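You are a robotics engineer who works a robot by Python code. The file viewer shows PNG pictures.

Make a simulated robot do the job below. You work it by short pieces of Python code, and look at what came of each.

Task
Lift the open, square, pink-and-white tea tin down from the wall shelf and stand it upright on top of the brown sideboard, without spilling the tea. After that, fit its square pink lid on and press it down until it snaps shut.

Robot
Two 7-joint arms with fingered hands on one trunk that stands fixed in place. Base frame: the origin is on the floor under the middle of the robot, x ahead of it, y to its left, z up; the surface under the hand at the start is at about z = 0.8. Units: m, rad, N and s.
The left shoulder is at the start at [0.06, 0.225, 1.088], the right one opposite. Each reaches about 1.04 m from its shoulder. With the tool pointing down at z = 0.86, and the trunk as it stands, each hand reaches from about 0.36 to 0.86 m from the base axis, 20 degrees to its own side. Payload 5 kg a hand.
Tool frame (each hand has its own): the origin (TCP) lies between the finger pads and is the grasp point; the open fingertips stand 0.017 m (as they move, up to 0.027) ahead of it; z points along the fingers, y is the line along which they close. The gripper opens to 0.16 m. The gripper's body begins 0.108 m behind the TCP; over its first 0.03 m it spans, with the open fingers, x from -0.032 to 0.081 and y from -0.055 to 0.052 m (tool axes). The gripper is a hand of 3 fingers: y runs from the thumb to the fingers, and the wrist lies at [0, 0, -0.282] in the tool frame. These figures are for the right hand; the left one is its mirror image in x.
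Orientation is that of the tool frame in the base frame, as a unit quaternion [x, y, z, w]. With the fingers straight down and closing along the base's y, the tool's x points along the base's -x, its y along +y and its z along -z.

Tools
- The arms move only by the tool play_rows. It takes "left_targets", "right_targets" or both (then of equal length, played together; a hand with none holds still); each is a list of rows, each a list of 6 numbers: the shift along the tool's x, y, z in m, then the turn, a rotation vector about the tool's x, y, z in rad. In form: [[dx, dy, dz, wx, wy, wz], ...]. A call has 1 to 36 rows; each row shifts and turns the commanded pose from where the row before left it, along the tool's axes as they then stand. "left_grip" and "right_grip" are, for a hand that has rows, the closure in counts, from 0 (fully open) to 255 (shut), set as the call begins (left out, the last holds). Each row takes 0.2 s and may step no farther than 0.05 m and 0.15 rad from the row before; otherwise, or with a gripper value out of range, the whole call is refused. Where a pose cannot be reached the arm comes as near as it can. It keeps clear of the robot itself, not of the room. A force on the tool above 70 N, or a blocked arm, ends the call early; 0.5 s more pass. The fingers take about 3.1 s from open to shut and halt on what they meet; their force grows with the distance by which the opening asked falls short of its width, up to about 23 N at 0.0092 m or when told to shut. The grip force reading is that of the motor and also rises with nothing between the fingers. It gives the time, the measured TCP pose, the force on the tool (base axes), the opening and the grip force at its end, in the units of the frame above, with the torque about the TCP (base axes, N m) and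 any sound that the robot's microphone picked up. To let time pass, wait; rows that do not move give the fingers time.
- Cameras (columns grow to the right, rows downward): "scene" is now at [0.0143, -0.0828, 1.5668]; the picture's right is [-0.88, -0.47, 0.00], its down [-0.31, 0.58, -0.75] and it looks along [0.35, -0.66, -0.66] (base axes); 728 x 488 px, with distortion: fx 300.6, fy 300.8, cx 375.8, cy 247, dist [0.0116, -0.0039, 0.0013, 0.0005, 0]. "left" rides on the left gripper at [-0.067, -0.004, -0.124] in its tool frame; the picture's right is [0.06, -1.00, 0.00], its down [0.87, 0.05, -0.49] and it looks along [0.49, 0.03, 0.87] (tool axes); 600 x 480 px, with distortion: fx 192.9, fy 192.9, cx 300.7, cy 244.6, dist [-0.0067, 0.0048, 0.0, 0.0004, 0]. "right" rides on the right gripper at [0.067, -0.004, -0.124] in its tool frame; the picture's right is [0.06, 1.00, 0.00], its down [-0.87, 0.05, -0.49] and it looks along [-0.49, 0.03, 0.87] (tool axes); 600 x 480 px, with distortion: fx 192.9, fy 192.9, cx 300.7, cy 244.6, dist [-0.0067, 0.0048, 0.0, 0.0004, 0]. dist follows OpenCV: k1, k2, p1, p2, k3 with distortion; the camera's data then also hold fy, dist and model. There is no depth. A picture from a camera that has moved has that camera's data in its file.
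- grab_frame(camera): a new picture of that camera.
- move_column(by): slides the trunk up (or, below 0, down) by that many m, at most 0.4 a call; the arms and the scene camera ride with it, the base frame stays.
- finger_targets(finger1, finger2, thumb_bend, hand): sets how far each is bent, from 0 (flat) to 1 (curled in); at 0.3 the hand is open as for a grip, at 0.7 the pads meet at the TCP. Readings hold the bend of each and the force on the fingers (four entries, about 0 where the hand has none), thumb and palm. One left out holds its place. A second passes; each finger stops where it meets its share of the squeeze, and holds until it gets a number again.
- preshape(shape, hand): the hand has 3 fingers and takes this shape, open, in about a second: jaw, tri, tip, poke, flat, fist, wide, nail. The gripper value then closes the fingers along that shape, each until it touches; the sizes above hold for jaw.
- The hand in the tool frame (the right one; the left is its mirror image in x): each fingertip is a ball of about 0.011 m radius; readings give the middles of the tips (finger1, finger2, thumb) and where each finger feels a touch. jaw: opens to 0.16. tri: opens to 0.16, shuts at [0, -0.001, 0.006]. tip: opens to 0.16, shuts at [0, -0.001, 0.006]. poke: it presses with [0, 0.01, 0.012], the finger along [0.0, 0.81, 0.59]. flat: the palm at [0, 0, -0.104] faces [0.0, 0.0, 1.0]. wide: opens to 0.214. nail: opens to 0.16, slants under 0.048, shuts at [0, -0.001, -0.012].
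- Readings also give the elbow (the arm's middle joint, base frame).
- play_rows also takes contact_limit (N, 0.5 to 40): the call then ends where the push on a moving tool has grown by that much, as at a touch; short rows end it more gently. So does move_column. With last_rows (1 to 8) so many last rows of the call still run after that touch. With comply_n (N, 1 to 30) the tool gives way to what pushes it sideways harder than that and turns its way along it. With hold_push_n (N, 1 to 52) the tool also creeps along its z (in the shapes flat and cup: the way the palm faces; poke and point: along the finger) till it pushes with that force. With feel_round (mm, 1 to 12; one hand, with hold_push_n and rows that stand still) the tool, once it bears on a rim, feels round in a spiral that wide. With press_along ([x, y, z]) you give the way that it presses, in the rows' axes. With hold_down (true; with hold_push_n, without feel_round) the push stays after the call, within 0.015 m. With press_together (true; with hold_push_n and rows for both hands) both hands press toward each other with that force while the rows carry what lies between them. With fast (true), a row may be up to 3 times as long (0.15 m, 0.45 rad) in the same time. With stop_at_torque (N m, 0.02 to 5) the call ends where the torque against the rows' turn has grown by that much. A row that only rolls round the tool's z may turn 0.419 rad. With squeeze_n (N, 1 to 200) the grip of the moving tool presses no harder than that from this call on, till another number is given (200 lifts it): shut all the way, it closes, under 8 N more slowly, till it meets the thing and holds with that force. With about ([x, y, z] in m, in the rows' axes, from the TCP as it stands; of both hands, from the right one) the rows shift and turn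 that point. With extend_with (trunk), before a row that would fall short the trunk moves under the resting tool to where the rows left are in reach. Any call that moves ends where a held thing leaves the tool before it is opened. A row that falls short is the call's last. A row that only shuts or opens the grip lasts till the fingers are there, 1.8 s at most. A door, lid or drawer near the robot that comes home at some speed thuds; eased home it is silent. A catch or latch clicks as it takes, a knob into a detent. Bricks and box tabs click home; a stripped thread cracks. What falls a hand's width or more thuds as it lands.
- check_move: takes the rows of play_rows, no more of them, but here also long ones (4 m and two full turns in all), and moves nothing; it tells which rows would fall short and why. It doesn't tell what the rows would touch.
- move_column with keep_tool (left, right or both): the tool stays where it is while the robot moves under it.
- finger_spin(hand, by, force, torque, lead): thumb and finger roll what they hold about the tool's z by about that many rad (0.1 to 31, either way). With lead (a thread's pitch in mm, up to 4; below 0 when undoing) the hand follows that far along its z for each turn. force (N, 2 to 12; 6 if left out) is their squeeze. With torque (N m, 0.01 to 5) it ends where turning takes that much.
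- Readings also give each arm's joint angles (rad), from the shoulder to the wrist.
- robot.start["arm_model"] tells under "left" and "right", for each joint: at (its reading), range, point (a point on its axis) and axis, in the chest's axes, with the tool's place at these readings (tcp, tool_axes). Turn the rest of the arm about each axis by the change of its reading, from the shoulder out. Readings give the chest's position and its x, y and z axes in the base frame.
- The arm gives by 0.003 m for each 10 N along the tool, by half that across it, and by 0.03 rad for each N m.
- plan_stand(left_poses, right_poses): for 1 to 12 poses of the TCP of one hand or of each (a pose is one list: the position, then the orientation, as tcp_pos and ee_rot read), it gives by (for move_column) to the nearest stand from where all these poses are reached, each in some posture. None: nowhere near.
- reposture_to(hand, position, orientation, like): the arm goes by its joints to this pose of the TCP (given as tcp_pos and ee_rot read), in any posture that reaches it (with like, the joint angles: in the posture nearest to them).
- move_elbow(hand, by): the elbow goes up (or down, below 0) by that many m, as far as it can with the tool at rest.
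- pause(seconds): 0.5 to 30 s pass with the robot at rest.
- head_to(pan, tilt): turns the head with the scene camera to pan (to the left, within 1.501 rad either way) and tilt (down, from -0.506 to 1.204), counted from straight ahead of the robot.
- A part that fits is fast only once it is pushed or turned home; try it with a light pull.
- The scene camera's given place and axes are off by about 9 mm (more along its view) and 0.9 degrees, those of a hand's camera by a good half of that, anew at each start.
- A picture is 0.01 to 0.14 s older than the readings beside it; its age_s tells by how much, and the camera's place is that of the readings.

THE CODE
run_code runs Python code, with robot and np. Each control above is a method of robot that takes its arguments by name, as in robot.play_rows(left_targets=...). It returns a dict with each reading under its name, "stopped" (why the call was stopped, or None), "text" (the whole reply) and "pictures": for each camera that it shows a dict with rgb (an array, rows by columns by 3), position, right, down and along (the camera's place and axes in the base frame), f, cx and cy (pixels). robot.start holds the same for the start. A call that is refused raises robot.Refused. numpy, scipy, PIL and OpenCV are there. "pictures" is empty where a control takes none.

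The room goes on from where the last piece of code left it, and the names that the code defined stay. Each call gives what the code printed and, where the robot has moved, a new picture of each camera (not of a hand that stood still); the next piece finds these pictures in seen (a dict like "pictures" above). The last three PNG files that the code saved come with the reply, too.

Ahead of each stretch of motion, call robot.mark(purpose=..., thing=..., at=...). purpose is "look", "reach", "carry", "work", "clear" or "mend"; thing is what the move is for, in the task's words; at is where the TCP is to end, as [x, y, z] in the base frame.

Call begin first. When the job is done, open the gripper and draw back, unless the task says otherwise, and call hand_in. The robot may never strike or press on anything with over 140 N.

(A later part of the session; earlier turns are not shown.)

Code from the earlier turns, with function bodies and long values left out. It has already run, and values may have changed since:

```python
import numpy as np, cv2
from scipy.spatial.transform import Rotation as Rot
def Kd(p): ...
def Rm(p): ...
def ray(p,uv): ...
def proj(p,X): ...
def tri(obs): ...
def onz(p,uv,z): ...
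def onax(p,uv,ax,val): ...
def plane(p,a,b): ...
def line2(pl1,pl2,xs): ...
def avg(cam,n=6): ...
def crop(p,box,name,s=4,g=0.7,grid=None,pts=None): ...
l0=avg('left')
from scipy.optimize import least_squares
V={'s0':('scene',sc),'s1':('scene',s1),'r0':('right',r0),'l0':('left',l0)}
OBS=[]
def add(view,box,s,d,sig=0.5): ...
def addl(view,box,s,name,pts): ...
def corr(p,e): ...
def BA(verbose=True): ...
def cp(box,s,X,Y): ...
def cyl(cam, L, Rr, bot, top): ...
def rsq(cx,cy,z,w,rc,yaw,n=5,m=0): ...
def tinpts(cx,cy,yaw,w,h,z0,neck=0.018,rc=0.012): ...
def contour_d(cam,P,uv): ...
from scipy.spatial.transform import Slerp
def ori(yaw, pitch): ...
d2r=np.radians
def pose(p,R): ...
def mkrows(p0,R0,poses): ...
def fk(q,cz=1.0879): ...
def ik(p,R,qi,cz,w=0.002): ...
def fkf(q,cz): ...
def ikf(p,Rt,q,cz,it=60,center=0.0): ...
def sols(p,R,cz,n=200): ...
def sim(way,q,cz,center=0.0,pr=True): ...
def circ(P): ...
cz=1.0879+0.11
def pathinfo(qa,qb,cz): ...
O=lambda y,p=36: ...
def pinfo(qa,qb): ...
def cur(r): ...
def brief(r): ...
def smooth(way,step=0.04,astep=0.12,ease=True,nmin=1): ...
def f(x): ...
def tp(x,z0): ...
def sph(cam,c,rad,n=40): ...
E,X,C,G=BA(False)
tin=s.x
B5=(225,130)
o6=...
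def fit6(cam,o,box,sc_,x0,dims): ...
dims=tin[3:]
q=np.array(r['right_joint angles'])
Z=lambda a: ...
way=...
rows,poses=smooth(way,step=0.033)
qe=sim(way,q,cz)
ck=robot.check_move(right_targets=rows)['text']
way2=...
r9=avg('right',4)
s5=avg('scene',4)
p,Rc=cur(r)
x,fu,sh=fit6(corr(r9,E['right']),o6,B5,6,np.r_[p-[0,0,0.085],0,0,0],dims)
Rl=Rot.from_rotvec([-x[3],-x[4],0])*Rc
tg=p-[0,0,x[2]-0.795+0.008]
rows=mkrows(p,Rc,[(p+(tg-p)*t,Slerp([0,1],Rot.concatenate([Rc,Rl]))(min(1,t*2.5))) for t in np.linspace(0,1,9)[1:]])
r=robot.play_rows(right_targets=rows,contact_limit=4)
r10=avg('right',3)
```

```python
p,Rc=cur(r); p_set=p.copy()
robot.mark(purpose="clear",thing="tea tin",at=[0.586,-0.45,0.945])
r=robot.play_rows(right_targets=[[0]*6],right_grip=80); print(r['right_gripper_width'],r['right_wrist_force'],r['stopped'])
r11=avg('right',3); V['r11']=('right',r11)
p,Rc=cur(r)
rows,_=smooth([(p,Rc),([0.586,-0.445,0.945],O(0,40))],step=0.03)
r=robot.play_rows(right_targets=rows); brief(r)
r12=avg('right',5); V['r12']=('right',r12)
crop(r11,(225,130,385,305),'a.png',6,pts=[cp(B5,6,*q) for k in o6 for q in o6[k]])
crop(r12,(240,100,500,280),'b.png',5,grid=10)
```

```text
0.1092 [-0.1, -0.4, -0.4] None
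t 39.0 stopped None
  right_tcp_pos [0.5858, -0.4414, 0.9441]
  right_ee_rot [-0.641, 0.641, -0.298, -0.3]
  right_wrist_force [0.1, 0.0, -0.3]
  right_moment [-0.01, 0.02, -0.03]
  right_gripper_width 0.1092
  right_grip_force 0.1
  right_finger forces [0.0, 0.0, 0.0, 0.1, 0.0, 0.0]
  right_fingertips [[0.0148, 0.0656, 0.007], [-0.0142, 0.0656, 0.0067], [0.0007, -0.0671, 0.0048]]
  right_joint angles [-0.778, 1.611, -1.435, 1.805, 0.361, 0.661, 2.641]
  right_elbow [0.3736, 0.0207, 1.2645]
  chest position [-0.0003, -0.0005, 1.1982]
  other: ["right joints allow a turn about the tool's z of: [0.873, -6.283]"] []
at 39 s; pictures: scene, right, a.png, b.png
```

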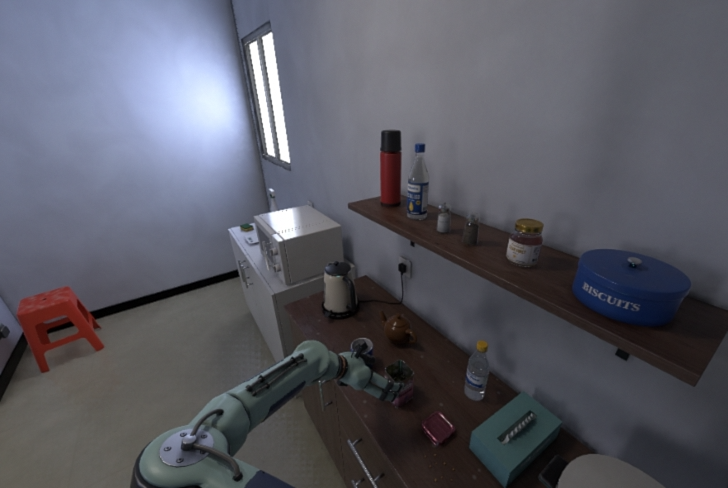

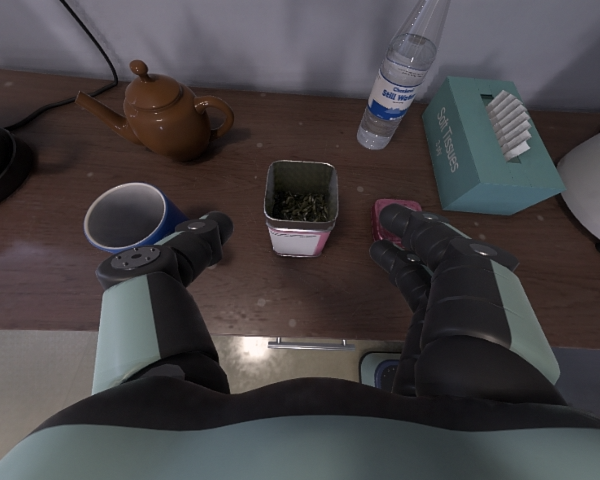

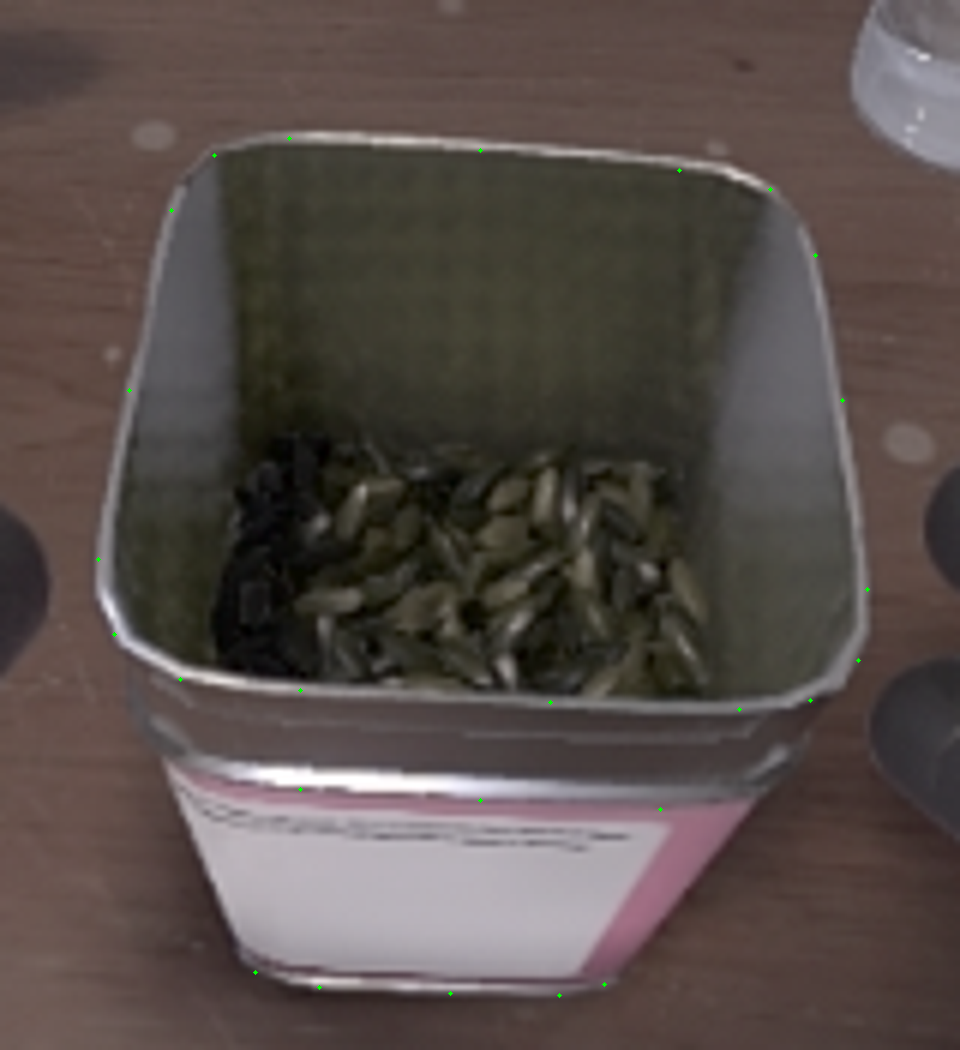

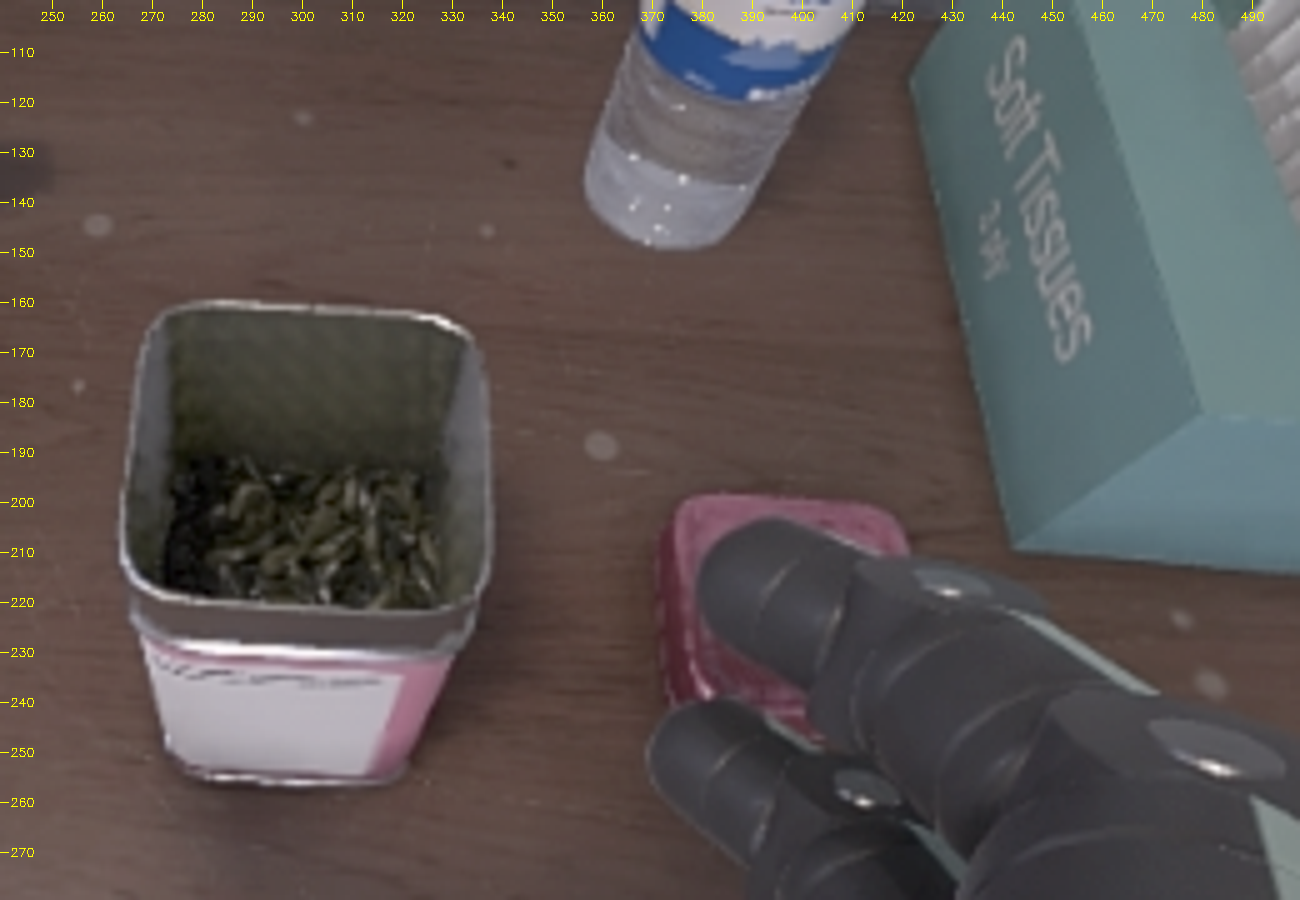

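```python
B6=(240,100)
add('r12',B6,5,dict(TA=(601,445),TE=(98,225),TK=(487,231),TJ=(1182,619),TF=(1210,683),Ttis=(1012,548),tis1=(1203,413),TM=(78,386),TN=(508,163)))
add('r11',B5,6,dict(TA=(908,442),TE=(154,136),TK=(716,149),TM=(113,353),TN=(742,65)))
E,X,C,G=BA(); zT=G[0]
o11=dict(top=[(290,131),(480,143),(680,164),(770,186),(816,250),(842,400),(868,590),(858,660),(810,696),(740,707),(550,699),(300,686),(180,676),(117,632),(99,560),(132,390),(174,207),(215,150)],bt=[(320,986),(450,991),(560,993),(608,985),(257,970)],sh=[(300,787),(480,797),(660,804)])
o12=dict(top=[(220,299),(330,305),(420,312),(468,332),(487,400),(495,540),(484,590),(440,612),(330,610),(200,601),(140,583),(120,540),(128,440),(146,340),(170,309)],bt=[(210,781),(300,785),(380,784),(405,768),(172,762)],sh=[(220,654),(320,658),(410,660)])
def fit_tin(items,x0):
    def g(x):
        cx,cy,yaw,w,h,nk,wn,rc,z0=x; out=[]
        sh=dict(top=rsq(cx,cy,z0+h,wn,rc,yaw),sh=rsq(cx,cy,z0+h-nk,w,rc,yaw),bt=rsq(cx,cy,z0,w,rc,yaw))
        for cam,o,box,sc_ in items:
            out+=[contour_d(cam,sh[k],np.array(cp(box,sc_,*q)))*(0.5 if k=='sh' else 1) for k in o for q in o[k]]
        return np.r_[out,(z0-zT)/0.0005]
    s=least_squares(g,x0,x_scale=[.01,.01,.1,.01,.01,.01,.01,.01,.01],loss='soft_l1'); return s.x,s.fun
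t2,fu=fit_tin([(C['r11'],o11,B5,6),(C['r12'],o12,B6,5)],np.r_[0.59,-0.505,0,tin[3:],zT]); print(t2,np.degrees(t2[2]),fu.std())
for k,o,bx,sc_ in (('r11',o11,B5,6),('r12',o12,B6,5)):
    x,fu,sh=fit6(C[k],o,bx,sc_,np.r_[0.59,-0.505,zT,0,0,0],t2[3:8]); print(k,x[:3],np.degrees(x[3:]),fu.std())
print('lid edges',[onz(C['r12'],cp(B6,5,*q),0.811) for q in [(740,494),(850,501),(675,560),(680,660)]],'bottom',[onz(C['r12'],cp(B6,5,*q),zT) for q in [(655,570),(662,680)]])
```

```text
cost 46.64021109369841 zT,zS,ysf,ysb,yf,yb,yaw [ 0.7969  1.3286 -0.6101 -0.8475 -0.3604 -0.8386  0.0014] [0.0019 0.0018 0.0013 0.0015 0.0018 0.0027 0.0024]
{'scene': array([ 0.0002,  0.0106,  0.0116, -0.007 , -0.0189,  0.0074]), 'right': array([-0.0048,  0.0058, -0.0028,  0.0003,  0.0011,  0.0046]), 'left': array([ 0.0006,  0.0013, -0.006 , -0.0011,  0.0075,  0.0057])}
[('r1', 'tis1', array([-0.9, -2.1])), ('r3', 'shb', np.float64(-1.1))]
Sc [ 1.0454 -0.6079  1.3286] [0.0023 0.0017 0.0018]
Sk [ 0.5798 -0.7212  1.3287] [0.0012 0.0009 0.0018]
TA [ 0.4844 -0.5984  0.797 ] [0.0011 0.0011 0.0019]
TB [ 0.6361 -0.4017  0.797 ] [0.0014 0.0011 0.002 ]
TC [ 0.5927 -0.3765  0.7969] [0.0014 0.0011 0.002 ]
TD [ 0.7141 -0.4504  0.7969] [0.0015 0.0012 0.002 ]
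TE [ 0.6701 -0.6855  0.7969] [0.0012 0.0012 0.0019]
TF [ 0.2883 -0.5183  0.7968] [0.0012 0.0011 0.0019]
TG [ 1.022  -0.4123  0.7969] [0.0021 0.0014 0.002 ]
TH [ 1.0959 -0.4535  0.7969] [0.0027 0.0017 0.002 ]
TI [ 0.173  -0.5603  0.7969] [0.0018 0.0019 0.002 ]
TJ [ 0.291  -0.5418  0.7969] [0.0012 0.0012 0.0019]
TK [ 0.5217 -0.6955  0.797 ] [0.0012 0.0013 0.0019]
TM [ 0.6688 -0.611   0.7969] [0.0012 0.0013 0.002 ]
TN [ 0.5114 -0.7319  0.7969] [0.0014 0.0017 0.002 ]
Tfbc [ 1.2959 -0.8345  0.7969] [0.0045 0.0033 0.002 ]
Tffc [ 1.2942 -0.3622  0.7969] [0.0035 0.0019 0.002 ]
Ttis [ 0.344  -0.5656  0.7968] [0.0012 0.0012 0.0019]
hand [ 0.8486 -0.3328  0.7355] [0.0056 0.0018 0.0059]
hon [ 0.3916 -0.7161  1.4291] [0.0013 0.0015 0.0019]
lid [ 0.4317 -0.5303  0.8139] [0.0013 0.0013 0.0027]
mug [ 0.7683 -0.4785  0.8922] [0.0023 0.0013 0.0031]
pep [ 0.5309 -0.697   1.4066] [0.0012 0.001  0.0018]
salt [ 0.6289 -0.6956  1.409 ] [0.0026 0.003  0.0036]
spout [ 0.8981 -0.6558  0.8815] [0.0034 0.0022 0.0038]
tis1 [ 0.3449 -0.5639  0.8685] [0.0012 0.0012 0.0019]
tis2 [ 0.2264 -0.5601  0.8706] [0.0014 0.0015 0.0027]
[ 0.5896 -0.5052 -0.006   0.0741  0.1143  0.0222  0.0731  0.0127  0.7969] -0.3427120067002284 0.35647505626335896
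r11 [ 0.5896 -0.505   0.797 ] [ 0.0602 -0.013  -0.4535] 0.3158571729443691
r12 [ 0.5905 -0.5059  0.7965] [-0.1077 -0.34    0.3576] 0.26845180563127713
lid edges [array([ 0.4456, -0.5712,  0.811 ]), array([ 0.4087, -0.571 ,  0.811 ]), array([ 0.47  , -0.5449,  0.811 ]), array([ 0.4721, -0.5098,  0.811 ])] bottom [array([ 0.4706, -0.5493,  0.7969]), array([ 0.4721, -0.5092,  0.7969])]
at 39 s; pictures: none, as the robot has not moved
```

```python
p,Rc=cur(r); q=np.array(r['right_joint angles'])
way=[(p,Rc),([0.53,-0.455,0.975],O(25,58)),([0.46,-0.505,0.96],O(68,80)),([0.4317,-0.5305,0.865],O(90,90))]
rows,poses=smooth(way,step=0.04,astep=0.12); print(len(rows))
sim(way,q,cz)
ext=[(np.array([0.4317,-0.5305,0.815]),O(90,90)),(np.array([0.45,-0.525,0.96]),O(90,90)),(np.array([0.59,-0.505,0.96]),O(90,90)),(np.array([0.59,-0.505,0.905]),O(90,90))]
ck=robot.check_move(right_targets=rows+mkrows(*poses[-1],ext))['text'];print(ck)
if ck.startswith('every'):
    robot.mark(purpose="reach",thing="pink lid",at=[0.4317,-0.5305,0.815])
    r=robot.play_rows(right_targets=rows,right_grip=92); brief(r)
    r13=avg('right',5); V['r13']=('right',r13); st13=r
    crop(r13,(215,130,405,320),'a.png',5,grid=10)
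```

```text
17
   [ 0.53  -0.455  0.975] [-0.7   0.89 -1.21  2.19  0.3   0.09  2.2 ] 0.0 marg 0.38 jump 0.09 elbow [ 0.33 -0.14  1.49]
   [ 0.46  -0.505  0.96 ] [ 0.08  0.37 -0.6   2.11 -0.2   0.4   1.31] 0.0 marg 0.34 jump 0.09 elbow [ 0.23 -0.38  1.53]
   [ 0.4317 -0.5305  0.865 ] [ 0.38  0.58 -0.39  1.97 -0.26  0.46  0.89] 0.0 marg 0.34 jump 0.09 elbow [ 0.29 -0.43  1.46]
every row is in reach
right fingertips at the last pose, as now bent (base frame): [[0.605, -0.574, 0.899], [0.575, -0.574, 0.899], [0.59, -0.441, 0.901]]
t 43.0 stopped None
  right_tcp_pos [0.4322, -0.5338, 0.8653]
  right_ee_rot [1.0, 0.002, 0.003, 0.001]
  right_wrist_force [0.1, -0.5, 0.5]
  right_moment [-0.02, 0.01, -0.01]
  right_gripper_width 0.1025
  right_grip_force 0.0
  right_finger forces [0.0, 0.0, 0.0, 0.1, 0.0, 0.0]
  right_fingertips [[0.0154, 0.0604, 0.0076], [-0.0151, 0.0606, 0.0068], [0.0007, -0.0636, 0.005]]
  right_joint angles [0.297, 0.606, -0.508, 1.969, -0.07, 0.456, 0.717]
  right_elbow [0.2993, -0.4207, 1.4548]
  chest position [0.0007, -0.0015, 1.1976]
  other: ["right joints allow a turn about the tool's z of: [3.665, -4.538]"] []
at 43 s; pictures: scene, right, a.png
```

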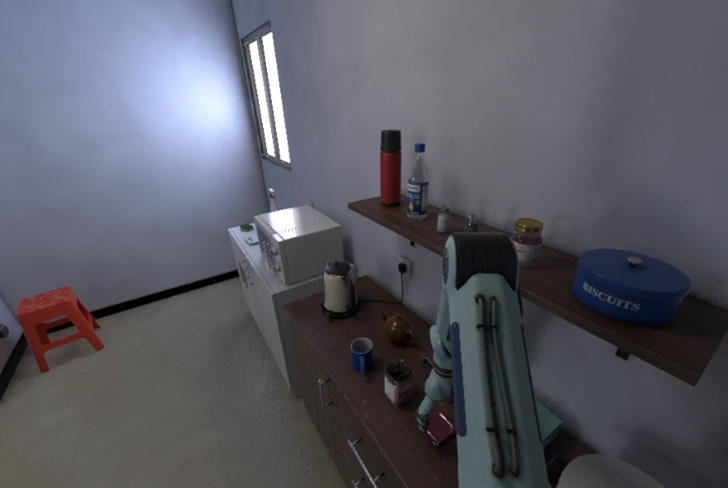

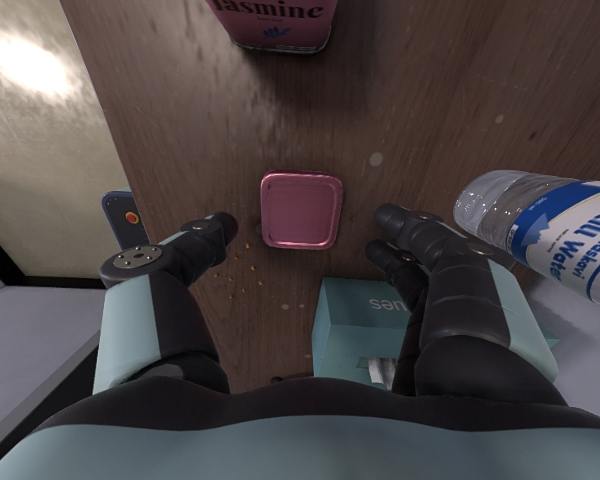

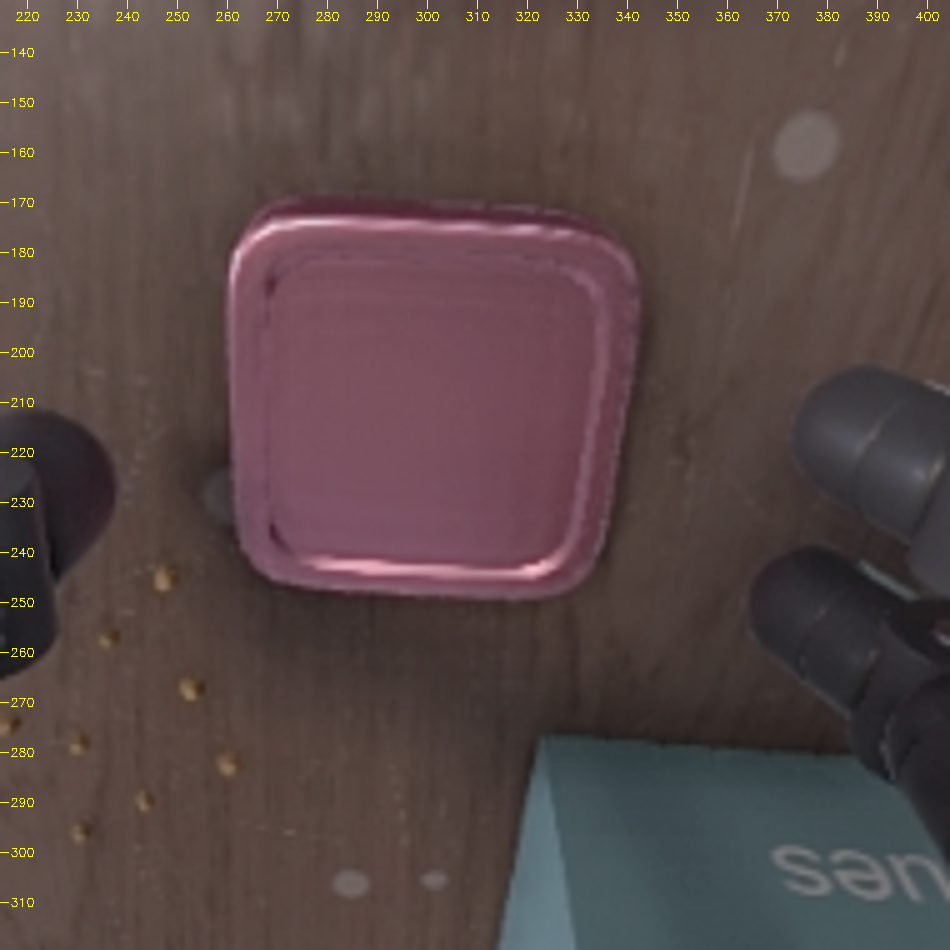

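```python
B7=(215,130)
add('r13',B7,5,dict(TA=(806,146),TF=(351,884),TJ=(434,880),Ttis=(540,736)))
OBS.append(('r13','TK',(499.5,118.7),0.7))
E,X,C,G=BA(False); zT=G[0]; print(E['right'],G)
ol=dict(top=[(227,300),(231,420),(238,530),(270,580),(380,594),(520,601),(580,585),(608,525),(626,410),(641,290),(630,255)],edge=[(330,216),(450,220),(560,224)],bt=[(300,198),(420,202),(540,209)])
def fit_lid(cam,ol,box,sc_,hl):
    def g(x):
        cx,cy,yaw,w,rc=x
        sh=dict(top=rsq(cx,cy,zT+hl-0.001,w,rc,yaw),bt=rsq(cx,cy,zT,w,rc,yaw))
        return np.array([contour_d(cam,sh[k],np.array(cp(box,sc_,*q))) for k in sh for q in ol[k]])
    s=least_squares(g,[0.432,-0.531,0,0.076,0.013],x_scale=[.01,.01,.1,.01,.01]); return s.x,s.fun
for hl in (0.014,0.017,0.020,0.023):
    x,fu=fit_lid(C['r13'],ol,B7,5,hl); print(hl,x,np.degrees(x[2]).round(2),fu.std().round(3))
xl,_=fit_lid(C['r13'],ol,B7,5,0.018)
def lidpts(x,z0,hl): return np.vstack([rsq(x[0],x[1],z,x[3],x[4],x[2],5,5) for z in (z0,z0+hl)])
crop(r12,(350,185,440,265),'a.png',10,pts=proj(C['r12'],lidpts(xl,zT,0.018)))
crop(l0,(495,140,555,190),'b.png',12,pts=proj(C['l0'],lidpts(xl,zT,0.018)))
t2,fu=fit_tin([(C['r11'],o11,B5,6),(C['r12'],o12,B6,5)],t2); print(t2)
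crop(r13,(195,0,355,80),'c.png',6,pts=proj(C['r13'],rsq(t2[0],t2[1],zT,t2[3],t2[7],t2[2],5,6)))
```

```text
[-0.0029  0.0048 -0.0055 -0.001   0.0004  0.0056] [ 0.8003  1.3302 -0.6085 -0.8466 -0.3586 -0.8362 -0.0012]
0.014 [ 0.4296 -0.5298  0.0043  0.0788  0.0147] 0.25 0.349
0.017 [ 0.4304 -0.5297  0.0046  0.0773  0.0141] 0.26 0.25
0.02 [ 0.4313 -0.5297  0.0044  0.0758  0.0136] 0.25 0.165
0.023 [ 0.4322 -0.5297  0.0055  0.0743  0.0129] 0.32 0.131
[ 0.588  -0.5048 -0.007   0.0743  0.1138  0.0218  0.073   0.0128  0.8004]
at 43 s; pictures: a.png, b.png, c.png
```

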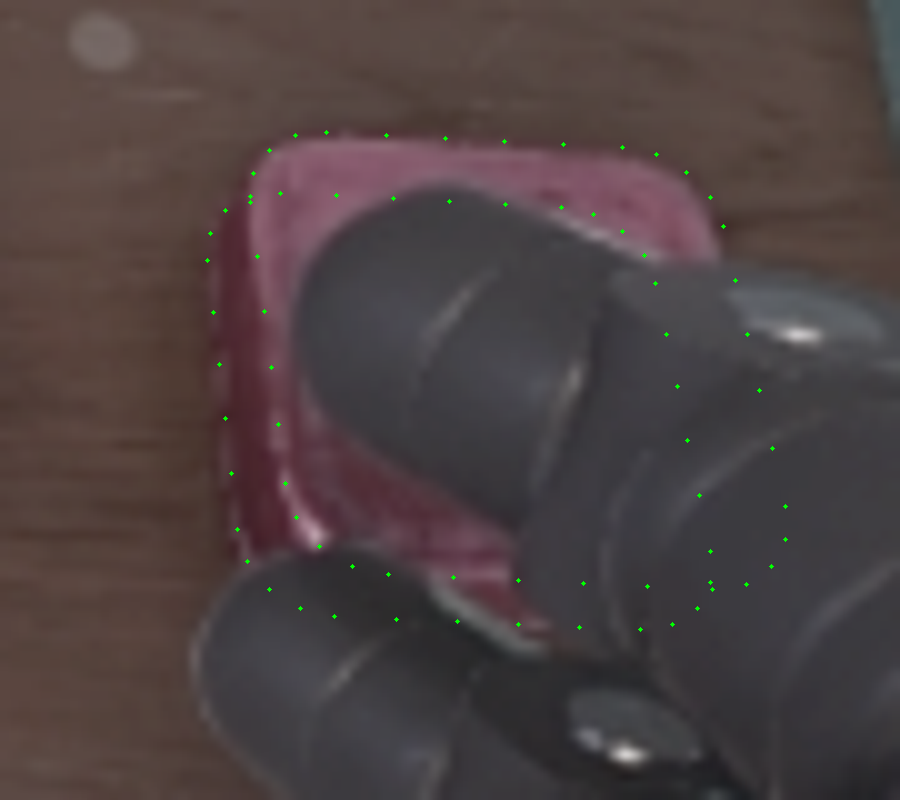

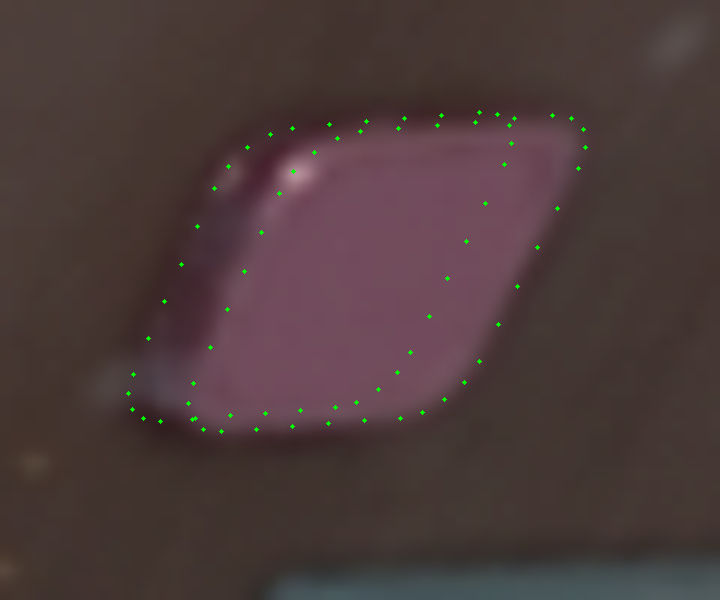

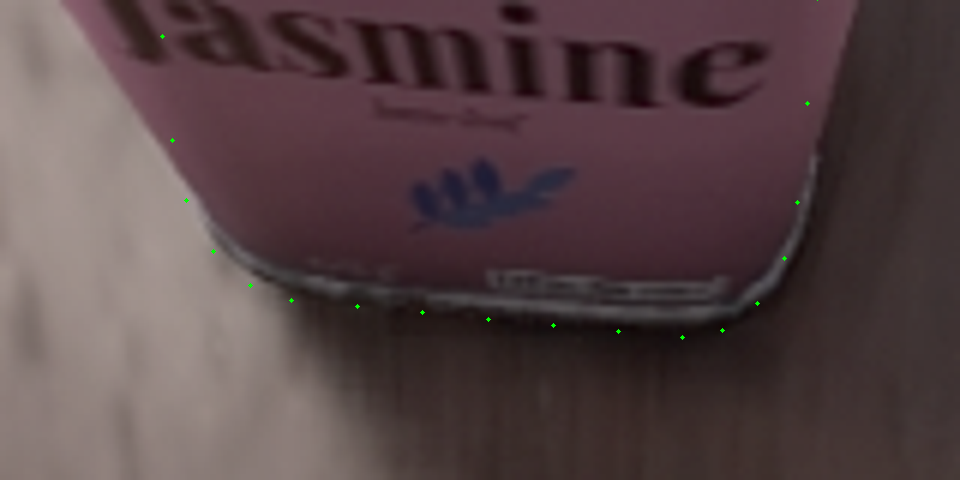

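```python
p,Rc=cur(r); Rv=O(90.2,90)
a=np.array([0.4313,-0.5312,0.832]); b=np.array([0.4313,-0.5312,0.811])
robot.mark(purpose="reach",thing="pink lid",at=[0.4313,-0.5312,0.819])
poses=[(p+(a-p)*0.5,Slerp([0,1],Rot.concatenate([Rc,Rv]))(0.6)),(a,Rv)]+[(a+(b-a)*t,Rv) for t in np.linspace(0,1,8)[1:]]
rows=mkrows(p,Rc,poses)+[[0,0,-0.0015,0,0,0]]
r=robot.play_rows(right_targets=rows,contact_limit=3,last_rows=1); brief(r)
r14=avg('right',3); st14=r; crop(r14,(190,150,420,330),'a.png',4,grid=10)
```

```text
t 46.4 stopped None
  right_tcp_pos [0.4325, -0.5298, 0.8209]
  right_ee_rot [1.0, 0.001, 0.0, 0.0]
  right_wrist_force [-0.2, -0.9, 0.1]
  right_moment [-0.02, 0.02, 0.01]
  right_gripper_width 0.1027
  right_grip_force 0.1
  right_finger forces [0.0, 0.1, 0.1, 0.0, 0.1, 0.1]
  right_fingertips [[0.0153, 0.0622, 0.007], [-0.0147, 0.0617, 0.0074], [0.0007, -0.0636, 0.005]]
  right_joint angles [0.358, 0.702, -0.461, 1.946, -0.017, 0.372, 0.719]
  right_elbow [0.3223, -0.4313, 1.4252]
  chest position [0.0008, -0.0017, 1.1976]
  other: ["right joints allow a turn about the tool's z of: [3.491, -4.538]", 'a touch in row 8; it went on from row 10'] []
at 46 s; pictures: scene, right, a.png
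```

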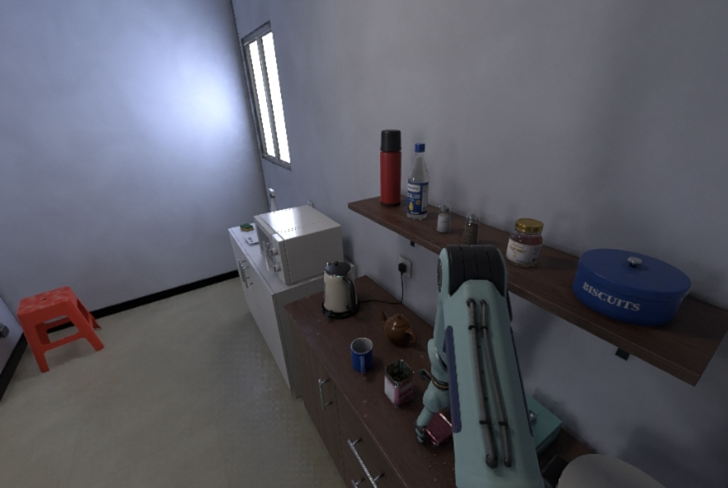

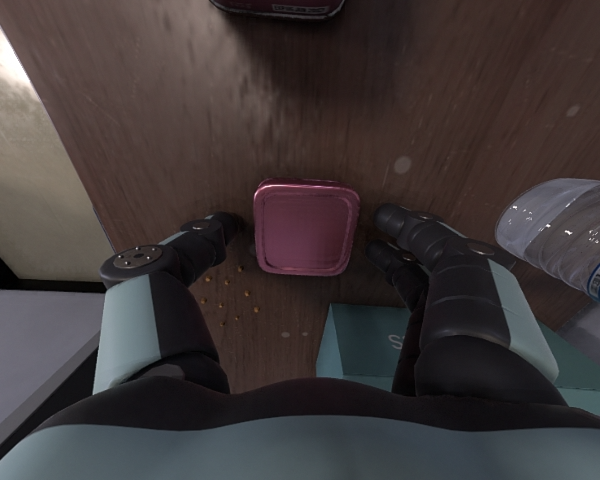

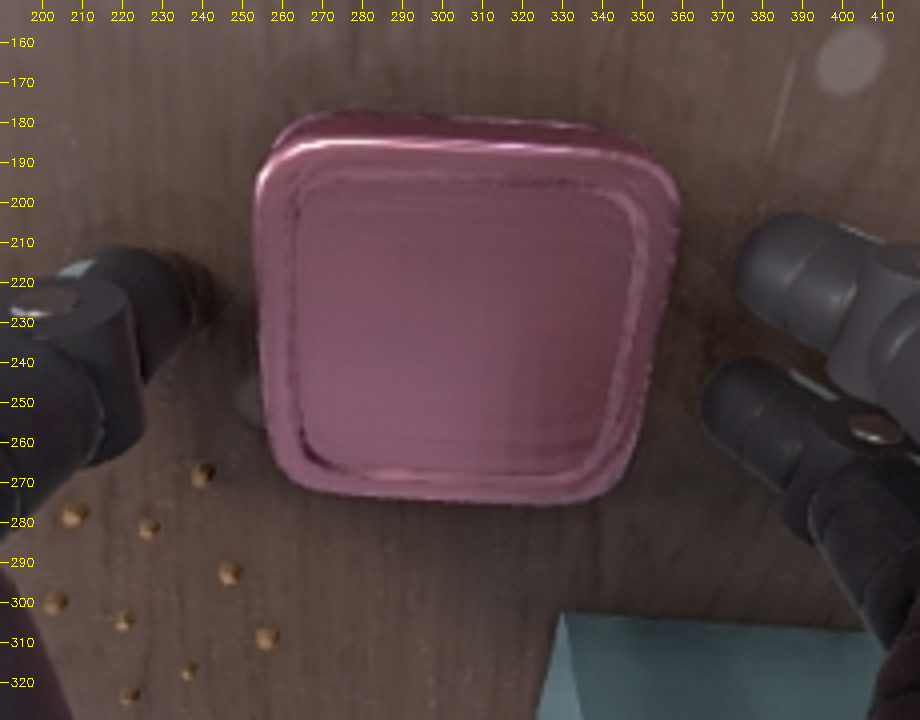

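```python
r=robot.play_rows(right_targets=[[0,0,0.0012,0,0,0],[0]*6,[0]*6,[0]*6,[0]*6],right_grip=255,squeeze_n=18); brief(r)
r15=avg('right',4); st15=r; crop(r15,(190,150,420,330),'a.png',4,grid=10)
```

```text
t 47.9 stopped None
  right_tcp_pos [0.4318, -0.531, 0.8184]
  right_ee_rot [1.0, 0.001, 0.0, -0.001]
  right_wrist_force [0.1, 0.6, 0.6]
  right_moment [-0.06, 0.01, -0.02]
  right_gripper_width 0.0787
  right_grip_force 15.4
  right_finger forces [1.3, 1.5, 0.0, 0.1, 2.7, 0.0]
  right_fingertips [[0.015, 0.0471, 0.0069], [-0.0147, 0.0476, 0.0077], [0.0001, -0.0539, 0.005]]
  right_joint angles [0.361, 0.7, -0.459, 1.946, -0.019, 0.374, 0.716]
  right_elbow [0.3203, -0.4329, 1.4235]
  chest position [0.0008, -0.0017, 1.1976]
  other: ["right joints allow a turn about the tool's z of: [3.491, -4.538]"] ['right_touch: [[0.0151, 0.0377, 0.0068], [-0.0152, 0.0374, 0.0063], [-0.0006, -0.044, 0.0051]]']
at 48 s; pictures: scene, right, a.png
```

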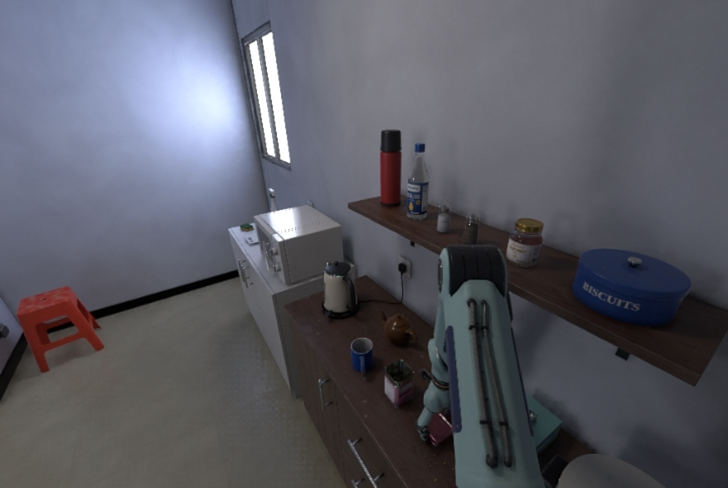

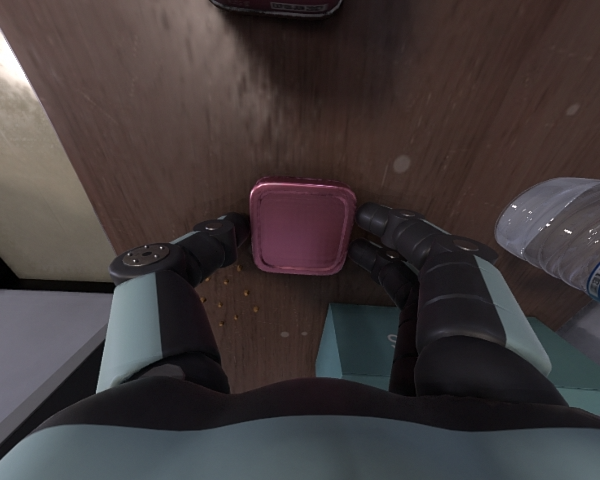

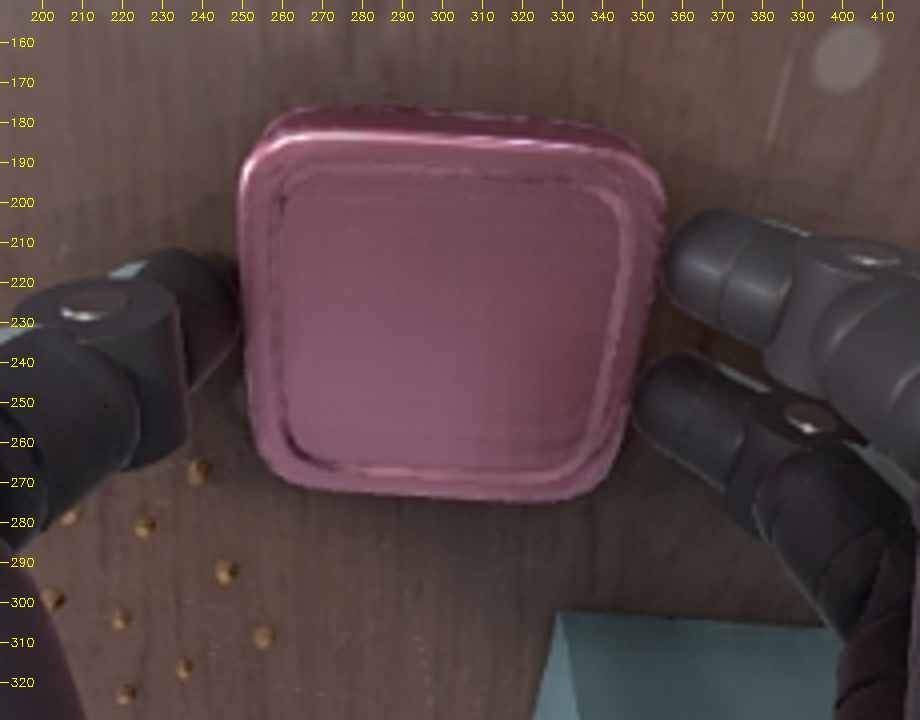

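```python
g=robot.grab_frame(camera='right'); print(g['text'])
r15=avg('right',4); crop(r15,(190,150,420,330),'a.png',4,grid=10)
```

```text
taken
at 48 s; pictures: a.png
```

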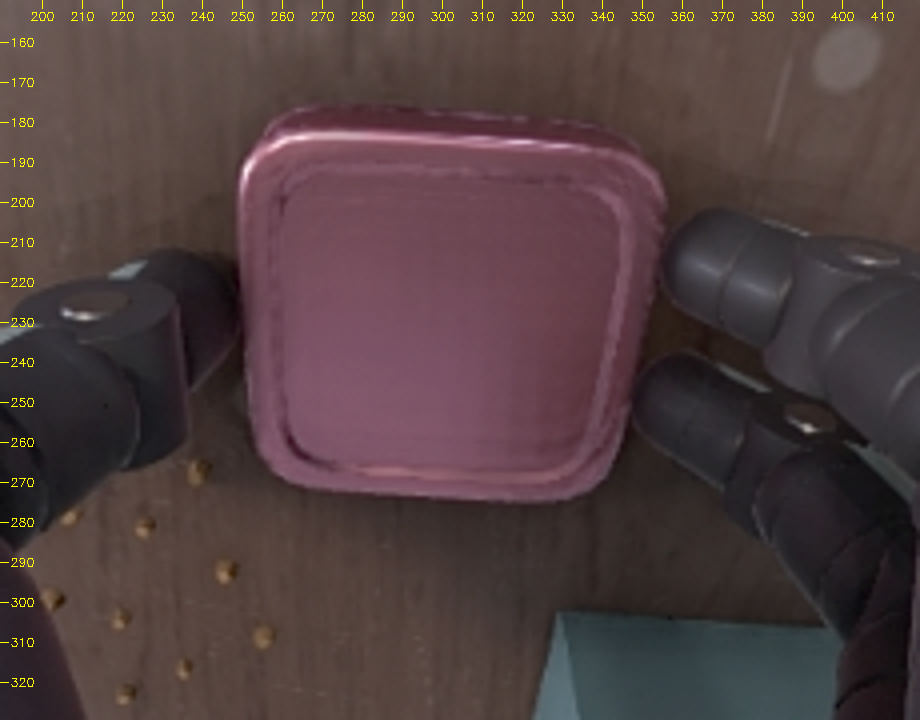

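```python
robot.mark(purpose="carry",thing="pink lid",at=[0.588,-0.508,0.94])
r=robot.play_rows(right_targets=[[0,0,-d,0,0,0] for d in (0.002,0.004,0.007,0.007)]); brief(r)
r16=avg('right',4); st16=r; crop(r16,(190,150,420,330),'a.png',4,grid=10)
```

```text
t 49.1 stopped None
  right_tcp_pos [0.4306, -0.5302, 0.8369]
  right_ee_rot [1.0, 0.001, 0.0, -0.001]
  right_wrist_force [-0.5, 0.9, -0.6]
  right_moment [0.01, -0.03, -0.01]
  right_gripper_width 0.0754
  right_grip_force 18.3
  right_finger forces [8.9, 9.3, 0.0, 0.0, 18.0, 0.0]
  right_fingertips [[0.0148, 0.0473, 0.006], [-0.015, 0.046, 0.0061], [-0.0002, -0.0519, 0.005]]
  right_joint angles [0.33, 0.661, -0.482, 1.96, -0.035, 0.407, 0.716]
  right_elbow [0.3145, -0.4251, 1.4403]
  chest position [0.0007, -0.0016, 1.1976]
  other: ["right joints allow a turn about the tool's z of: [3.491, -4.538]"] ['right_touch: [[0.015, 0.0391, 0.0067], [-0.0154, 0.0377, 0.0063], [-0.0007, -0.0423, 0.0055]]']
at 49 s; pictures: scene, right, a.png
```

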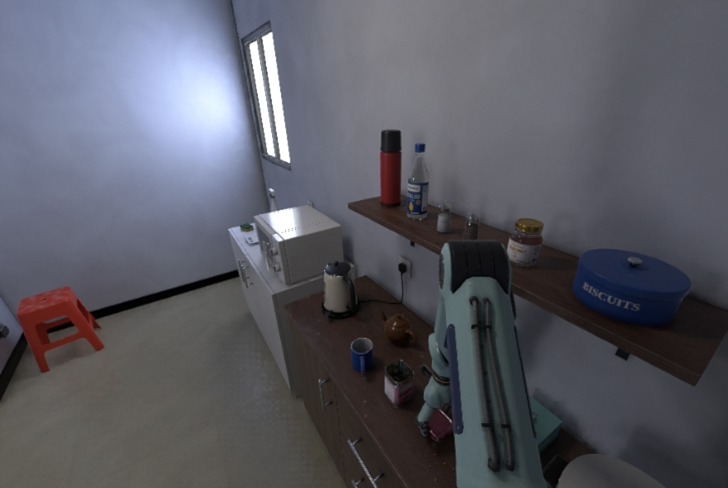

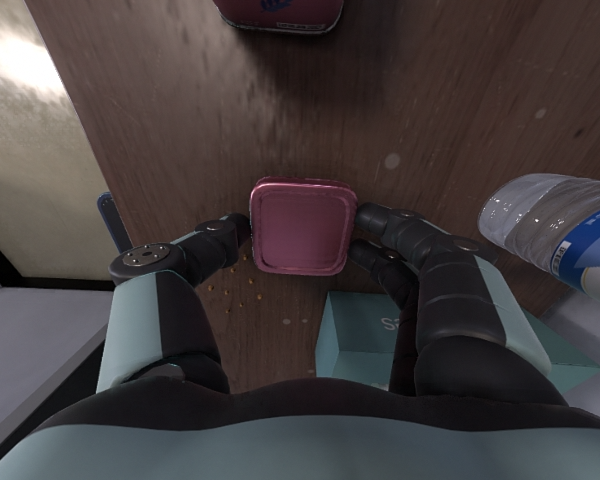

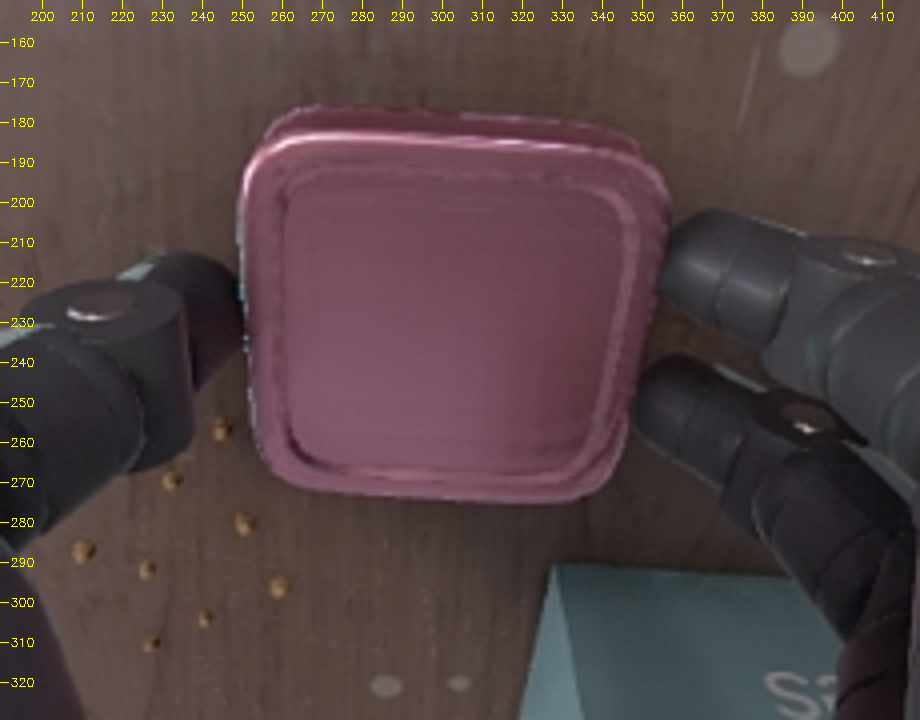

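```python
p,Rc=cur(r)
way=[(p,Rc),([0.45,-0.526,0.915],Rc),([0.495,-0.516,0.955],Rc),([0.548,-0.507,0.957],Rc)]
rows,poses=smooth(way,step=0.03); print(np.array([a for a,b in poses]).round(3))
r=robot.play_rows(right_targets=rows); brief(r)
r17=avg('right',6); st17=r; V['r17']=('right',r17)
c17=corr(r17,E['right'])
crop(r17,(215,105,395,290),'a.png',6,grid=10,pts=proj(c17,rsq(t2[0],t2[1],t2[8]+t2[4],t2[6],t2[7],t2[2],5,6)))
```

```text
[[ 0.431 -0.53   0.848]
 [ 0.434 -0.529  0.869]
 [ 0.442 -0.528  0.895]
 [ 0.451 -0.526  0.918]
 [ 0.469 -0.522  0.941]
 [ 0.492 -0.517  0.955]
 [ 0.517 -0.512  0.956]
 [ 0.538 -0.509  0.957]
 [ 0.548 -0.507  0.957]]
t 51.3 stopped None
  right_tcp_pos [0.5508, -0.5069, 0.9581]
  right_ee_rot [1.0, 0.001, -0.002, -0.002]
  right_wrist_force [-0.1, 0.4, -1.6]
  right_moment [0.01, 0.02, 0.01]
  right_gripper_width 0.0754
  right_grip_force 17.6
  right_finger forces [8.8, 9.1, 0.1, 0.0, 17.9, 0.1]
  right_fingertips [[0.0146, 0.0458, 0.0062], [-0.015, 0.046, 0.0061], [-0.0002, -0.0519, 0.005]]
  right_joint angles [0.07, 0.627, -0.583, 1.662, -0.188, 0.883, 0.778]
  right_elbow [0.3196, -0.3674, 1.4711]
  chest position [0.0009, -0.0017, 1.1976]
  other: ["right joints allow a turn about the tool's z of: [4.014, -4.363]"] ['right_touch: [[0.0157, 0.0381, 0.0054], [-0.0143, 0.0375, 0.0056], [0.0004, -0.0432, 0.0046]]']
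at 51 s; pictures: scene, right, a.png
```

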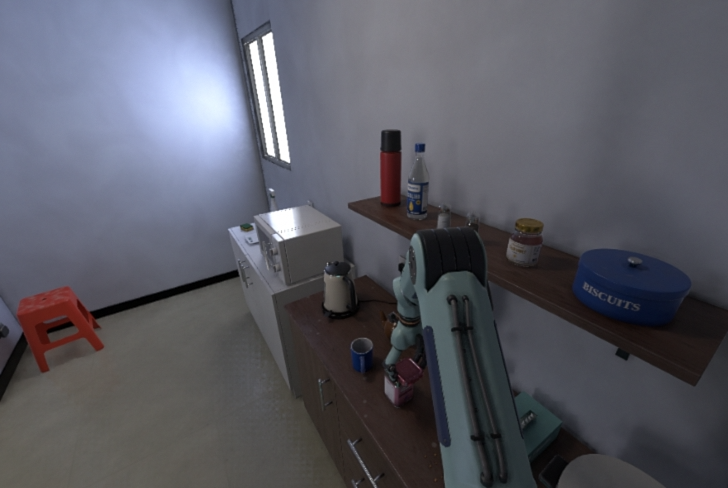

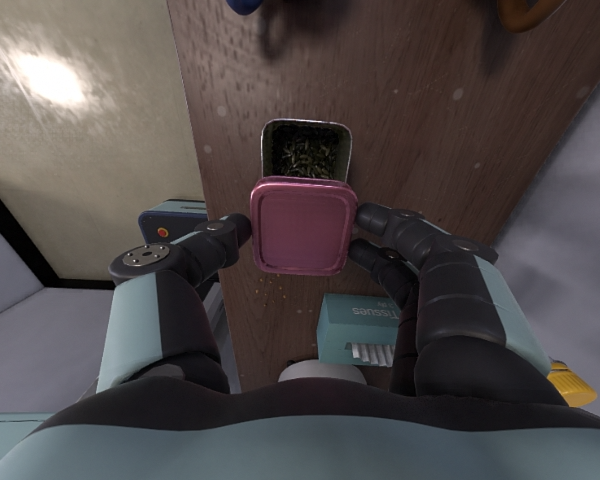

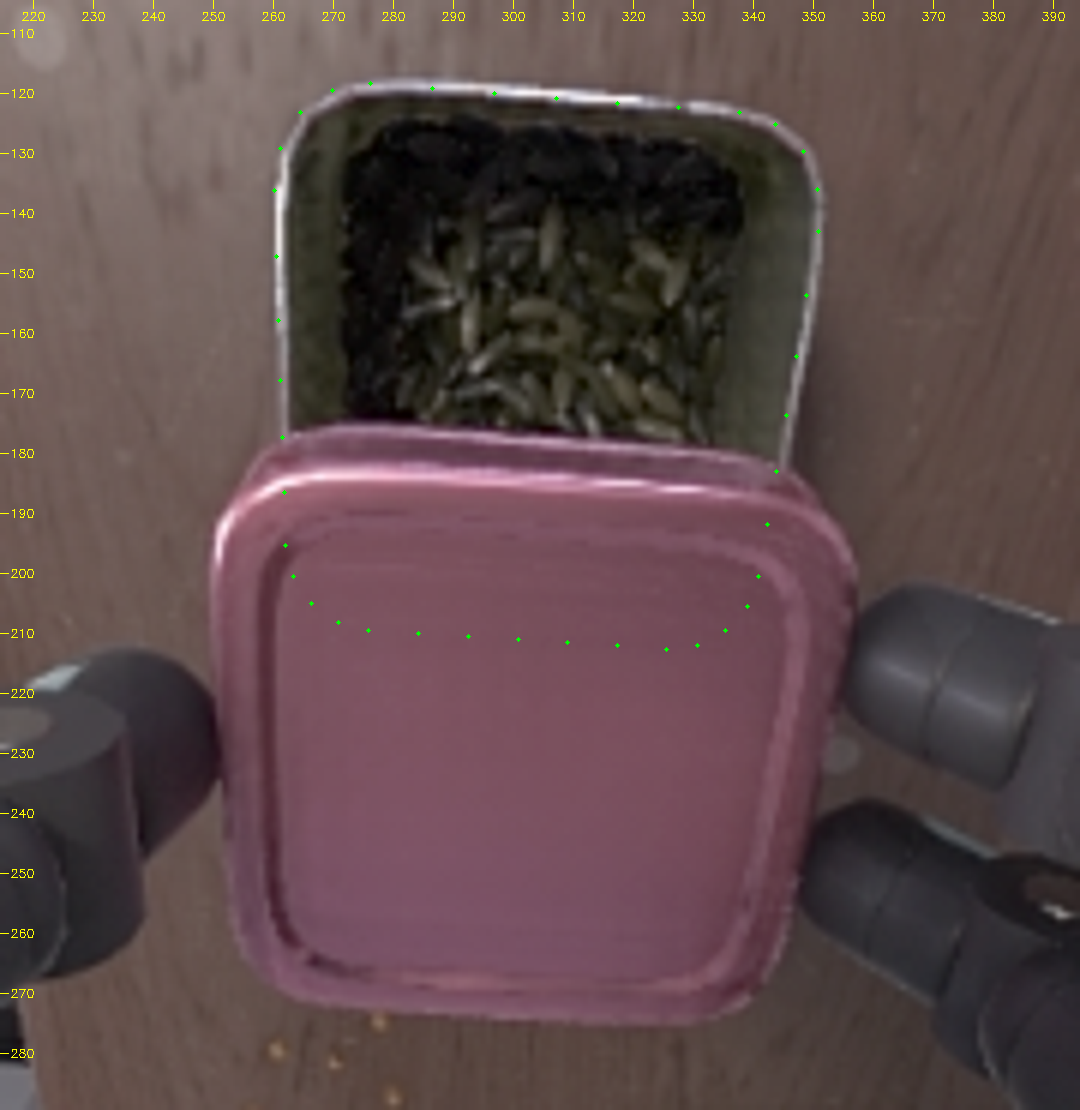

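```python
B8=(215,105); p,Rc=cur(r)
rim=[(400,79),(520,88),(640,97),(740,108),(785,126),(815,165),(823,230),(812,310),(797,400),(789,450),(281,420),(277,320),(274,200),(283,140),(305,107),(345,86)]
zr=t2[8]+t2[4]
def g(x): return np.array([contour_d(c17,rsq(x[0],x[1],zr,x[3],x[4],x[2]),np.array(cp(B8,6,*q))) for q in rim])
s=least_squares(g,[t2[0],t2[1],0,0.073,0.0128],x_scale=[.01,.01,.1,.01,.01]); xr=s.x; print('rim',xr,np.degrees(xr[2]),s.fun.std())
ol2=dict(top=[(212,580),(217,720),(228,880),(240,950),(290,1000),(400,1013),(550,1020),(690,1024),(750,1003),(785,945),(812,830),(843,700),(858,600),(848,545)],bt=[(380,421),(500,428),(620,438),(730,450)])
zb=p[2]-0.0184
def g(x):
    sh=dict(top=rsq(x[0],x[1],zb+x[5]-0.001,x[3],x[4],x[2]),bt=rsq(x[0],x[1],zb,x[3],x[4],x[2]))
    return np.array([contour_d(c17,sh[k],np.array(cp(B8,6,*q))) for k in sh for q in ol2[k]])
s=least_squares(g,[p[0],p[1],0,0.076,0.0135,0.02],x_scale=[.01,.01,.1,.01,.01,.01]); xl=s.x; print('lid',xl,np.degrees(xl[2]),s.fun.std(), 'rel',xl[:2]-p[:2])
print('shift',xr[:2]-xl[:2],'turn',np.degrees(xr[2]-xl[2]),'gap',zb-zr, 'tool tilt',np.degrees((Rc*O(90,90).inv()).as_rotvec()))
```

```text
rim [ 0.5881 -0.5052 -0.0047  0.0743  0.0141] -0.27101671002401034 0.1904709483597093
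lid [ 0.5512 -0.505  -0.0139  0.0731  0.0134  0.0252] -0.7987278891880423 0.23330897296168582 rel [0.0004 0.0019]
shift [ 0.0369 -0.0002] turn 0.5277111791640319 gap 0.025539258114694374 tool tilt [0.2292 0.2292 0.1146]
at 51 s; pictures: none, as the robot has not moved
```

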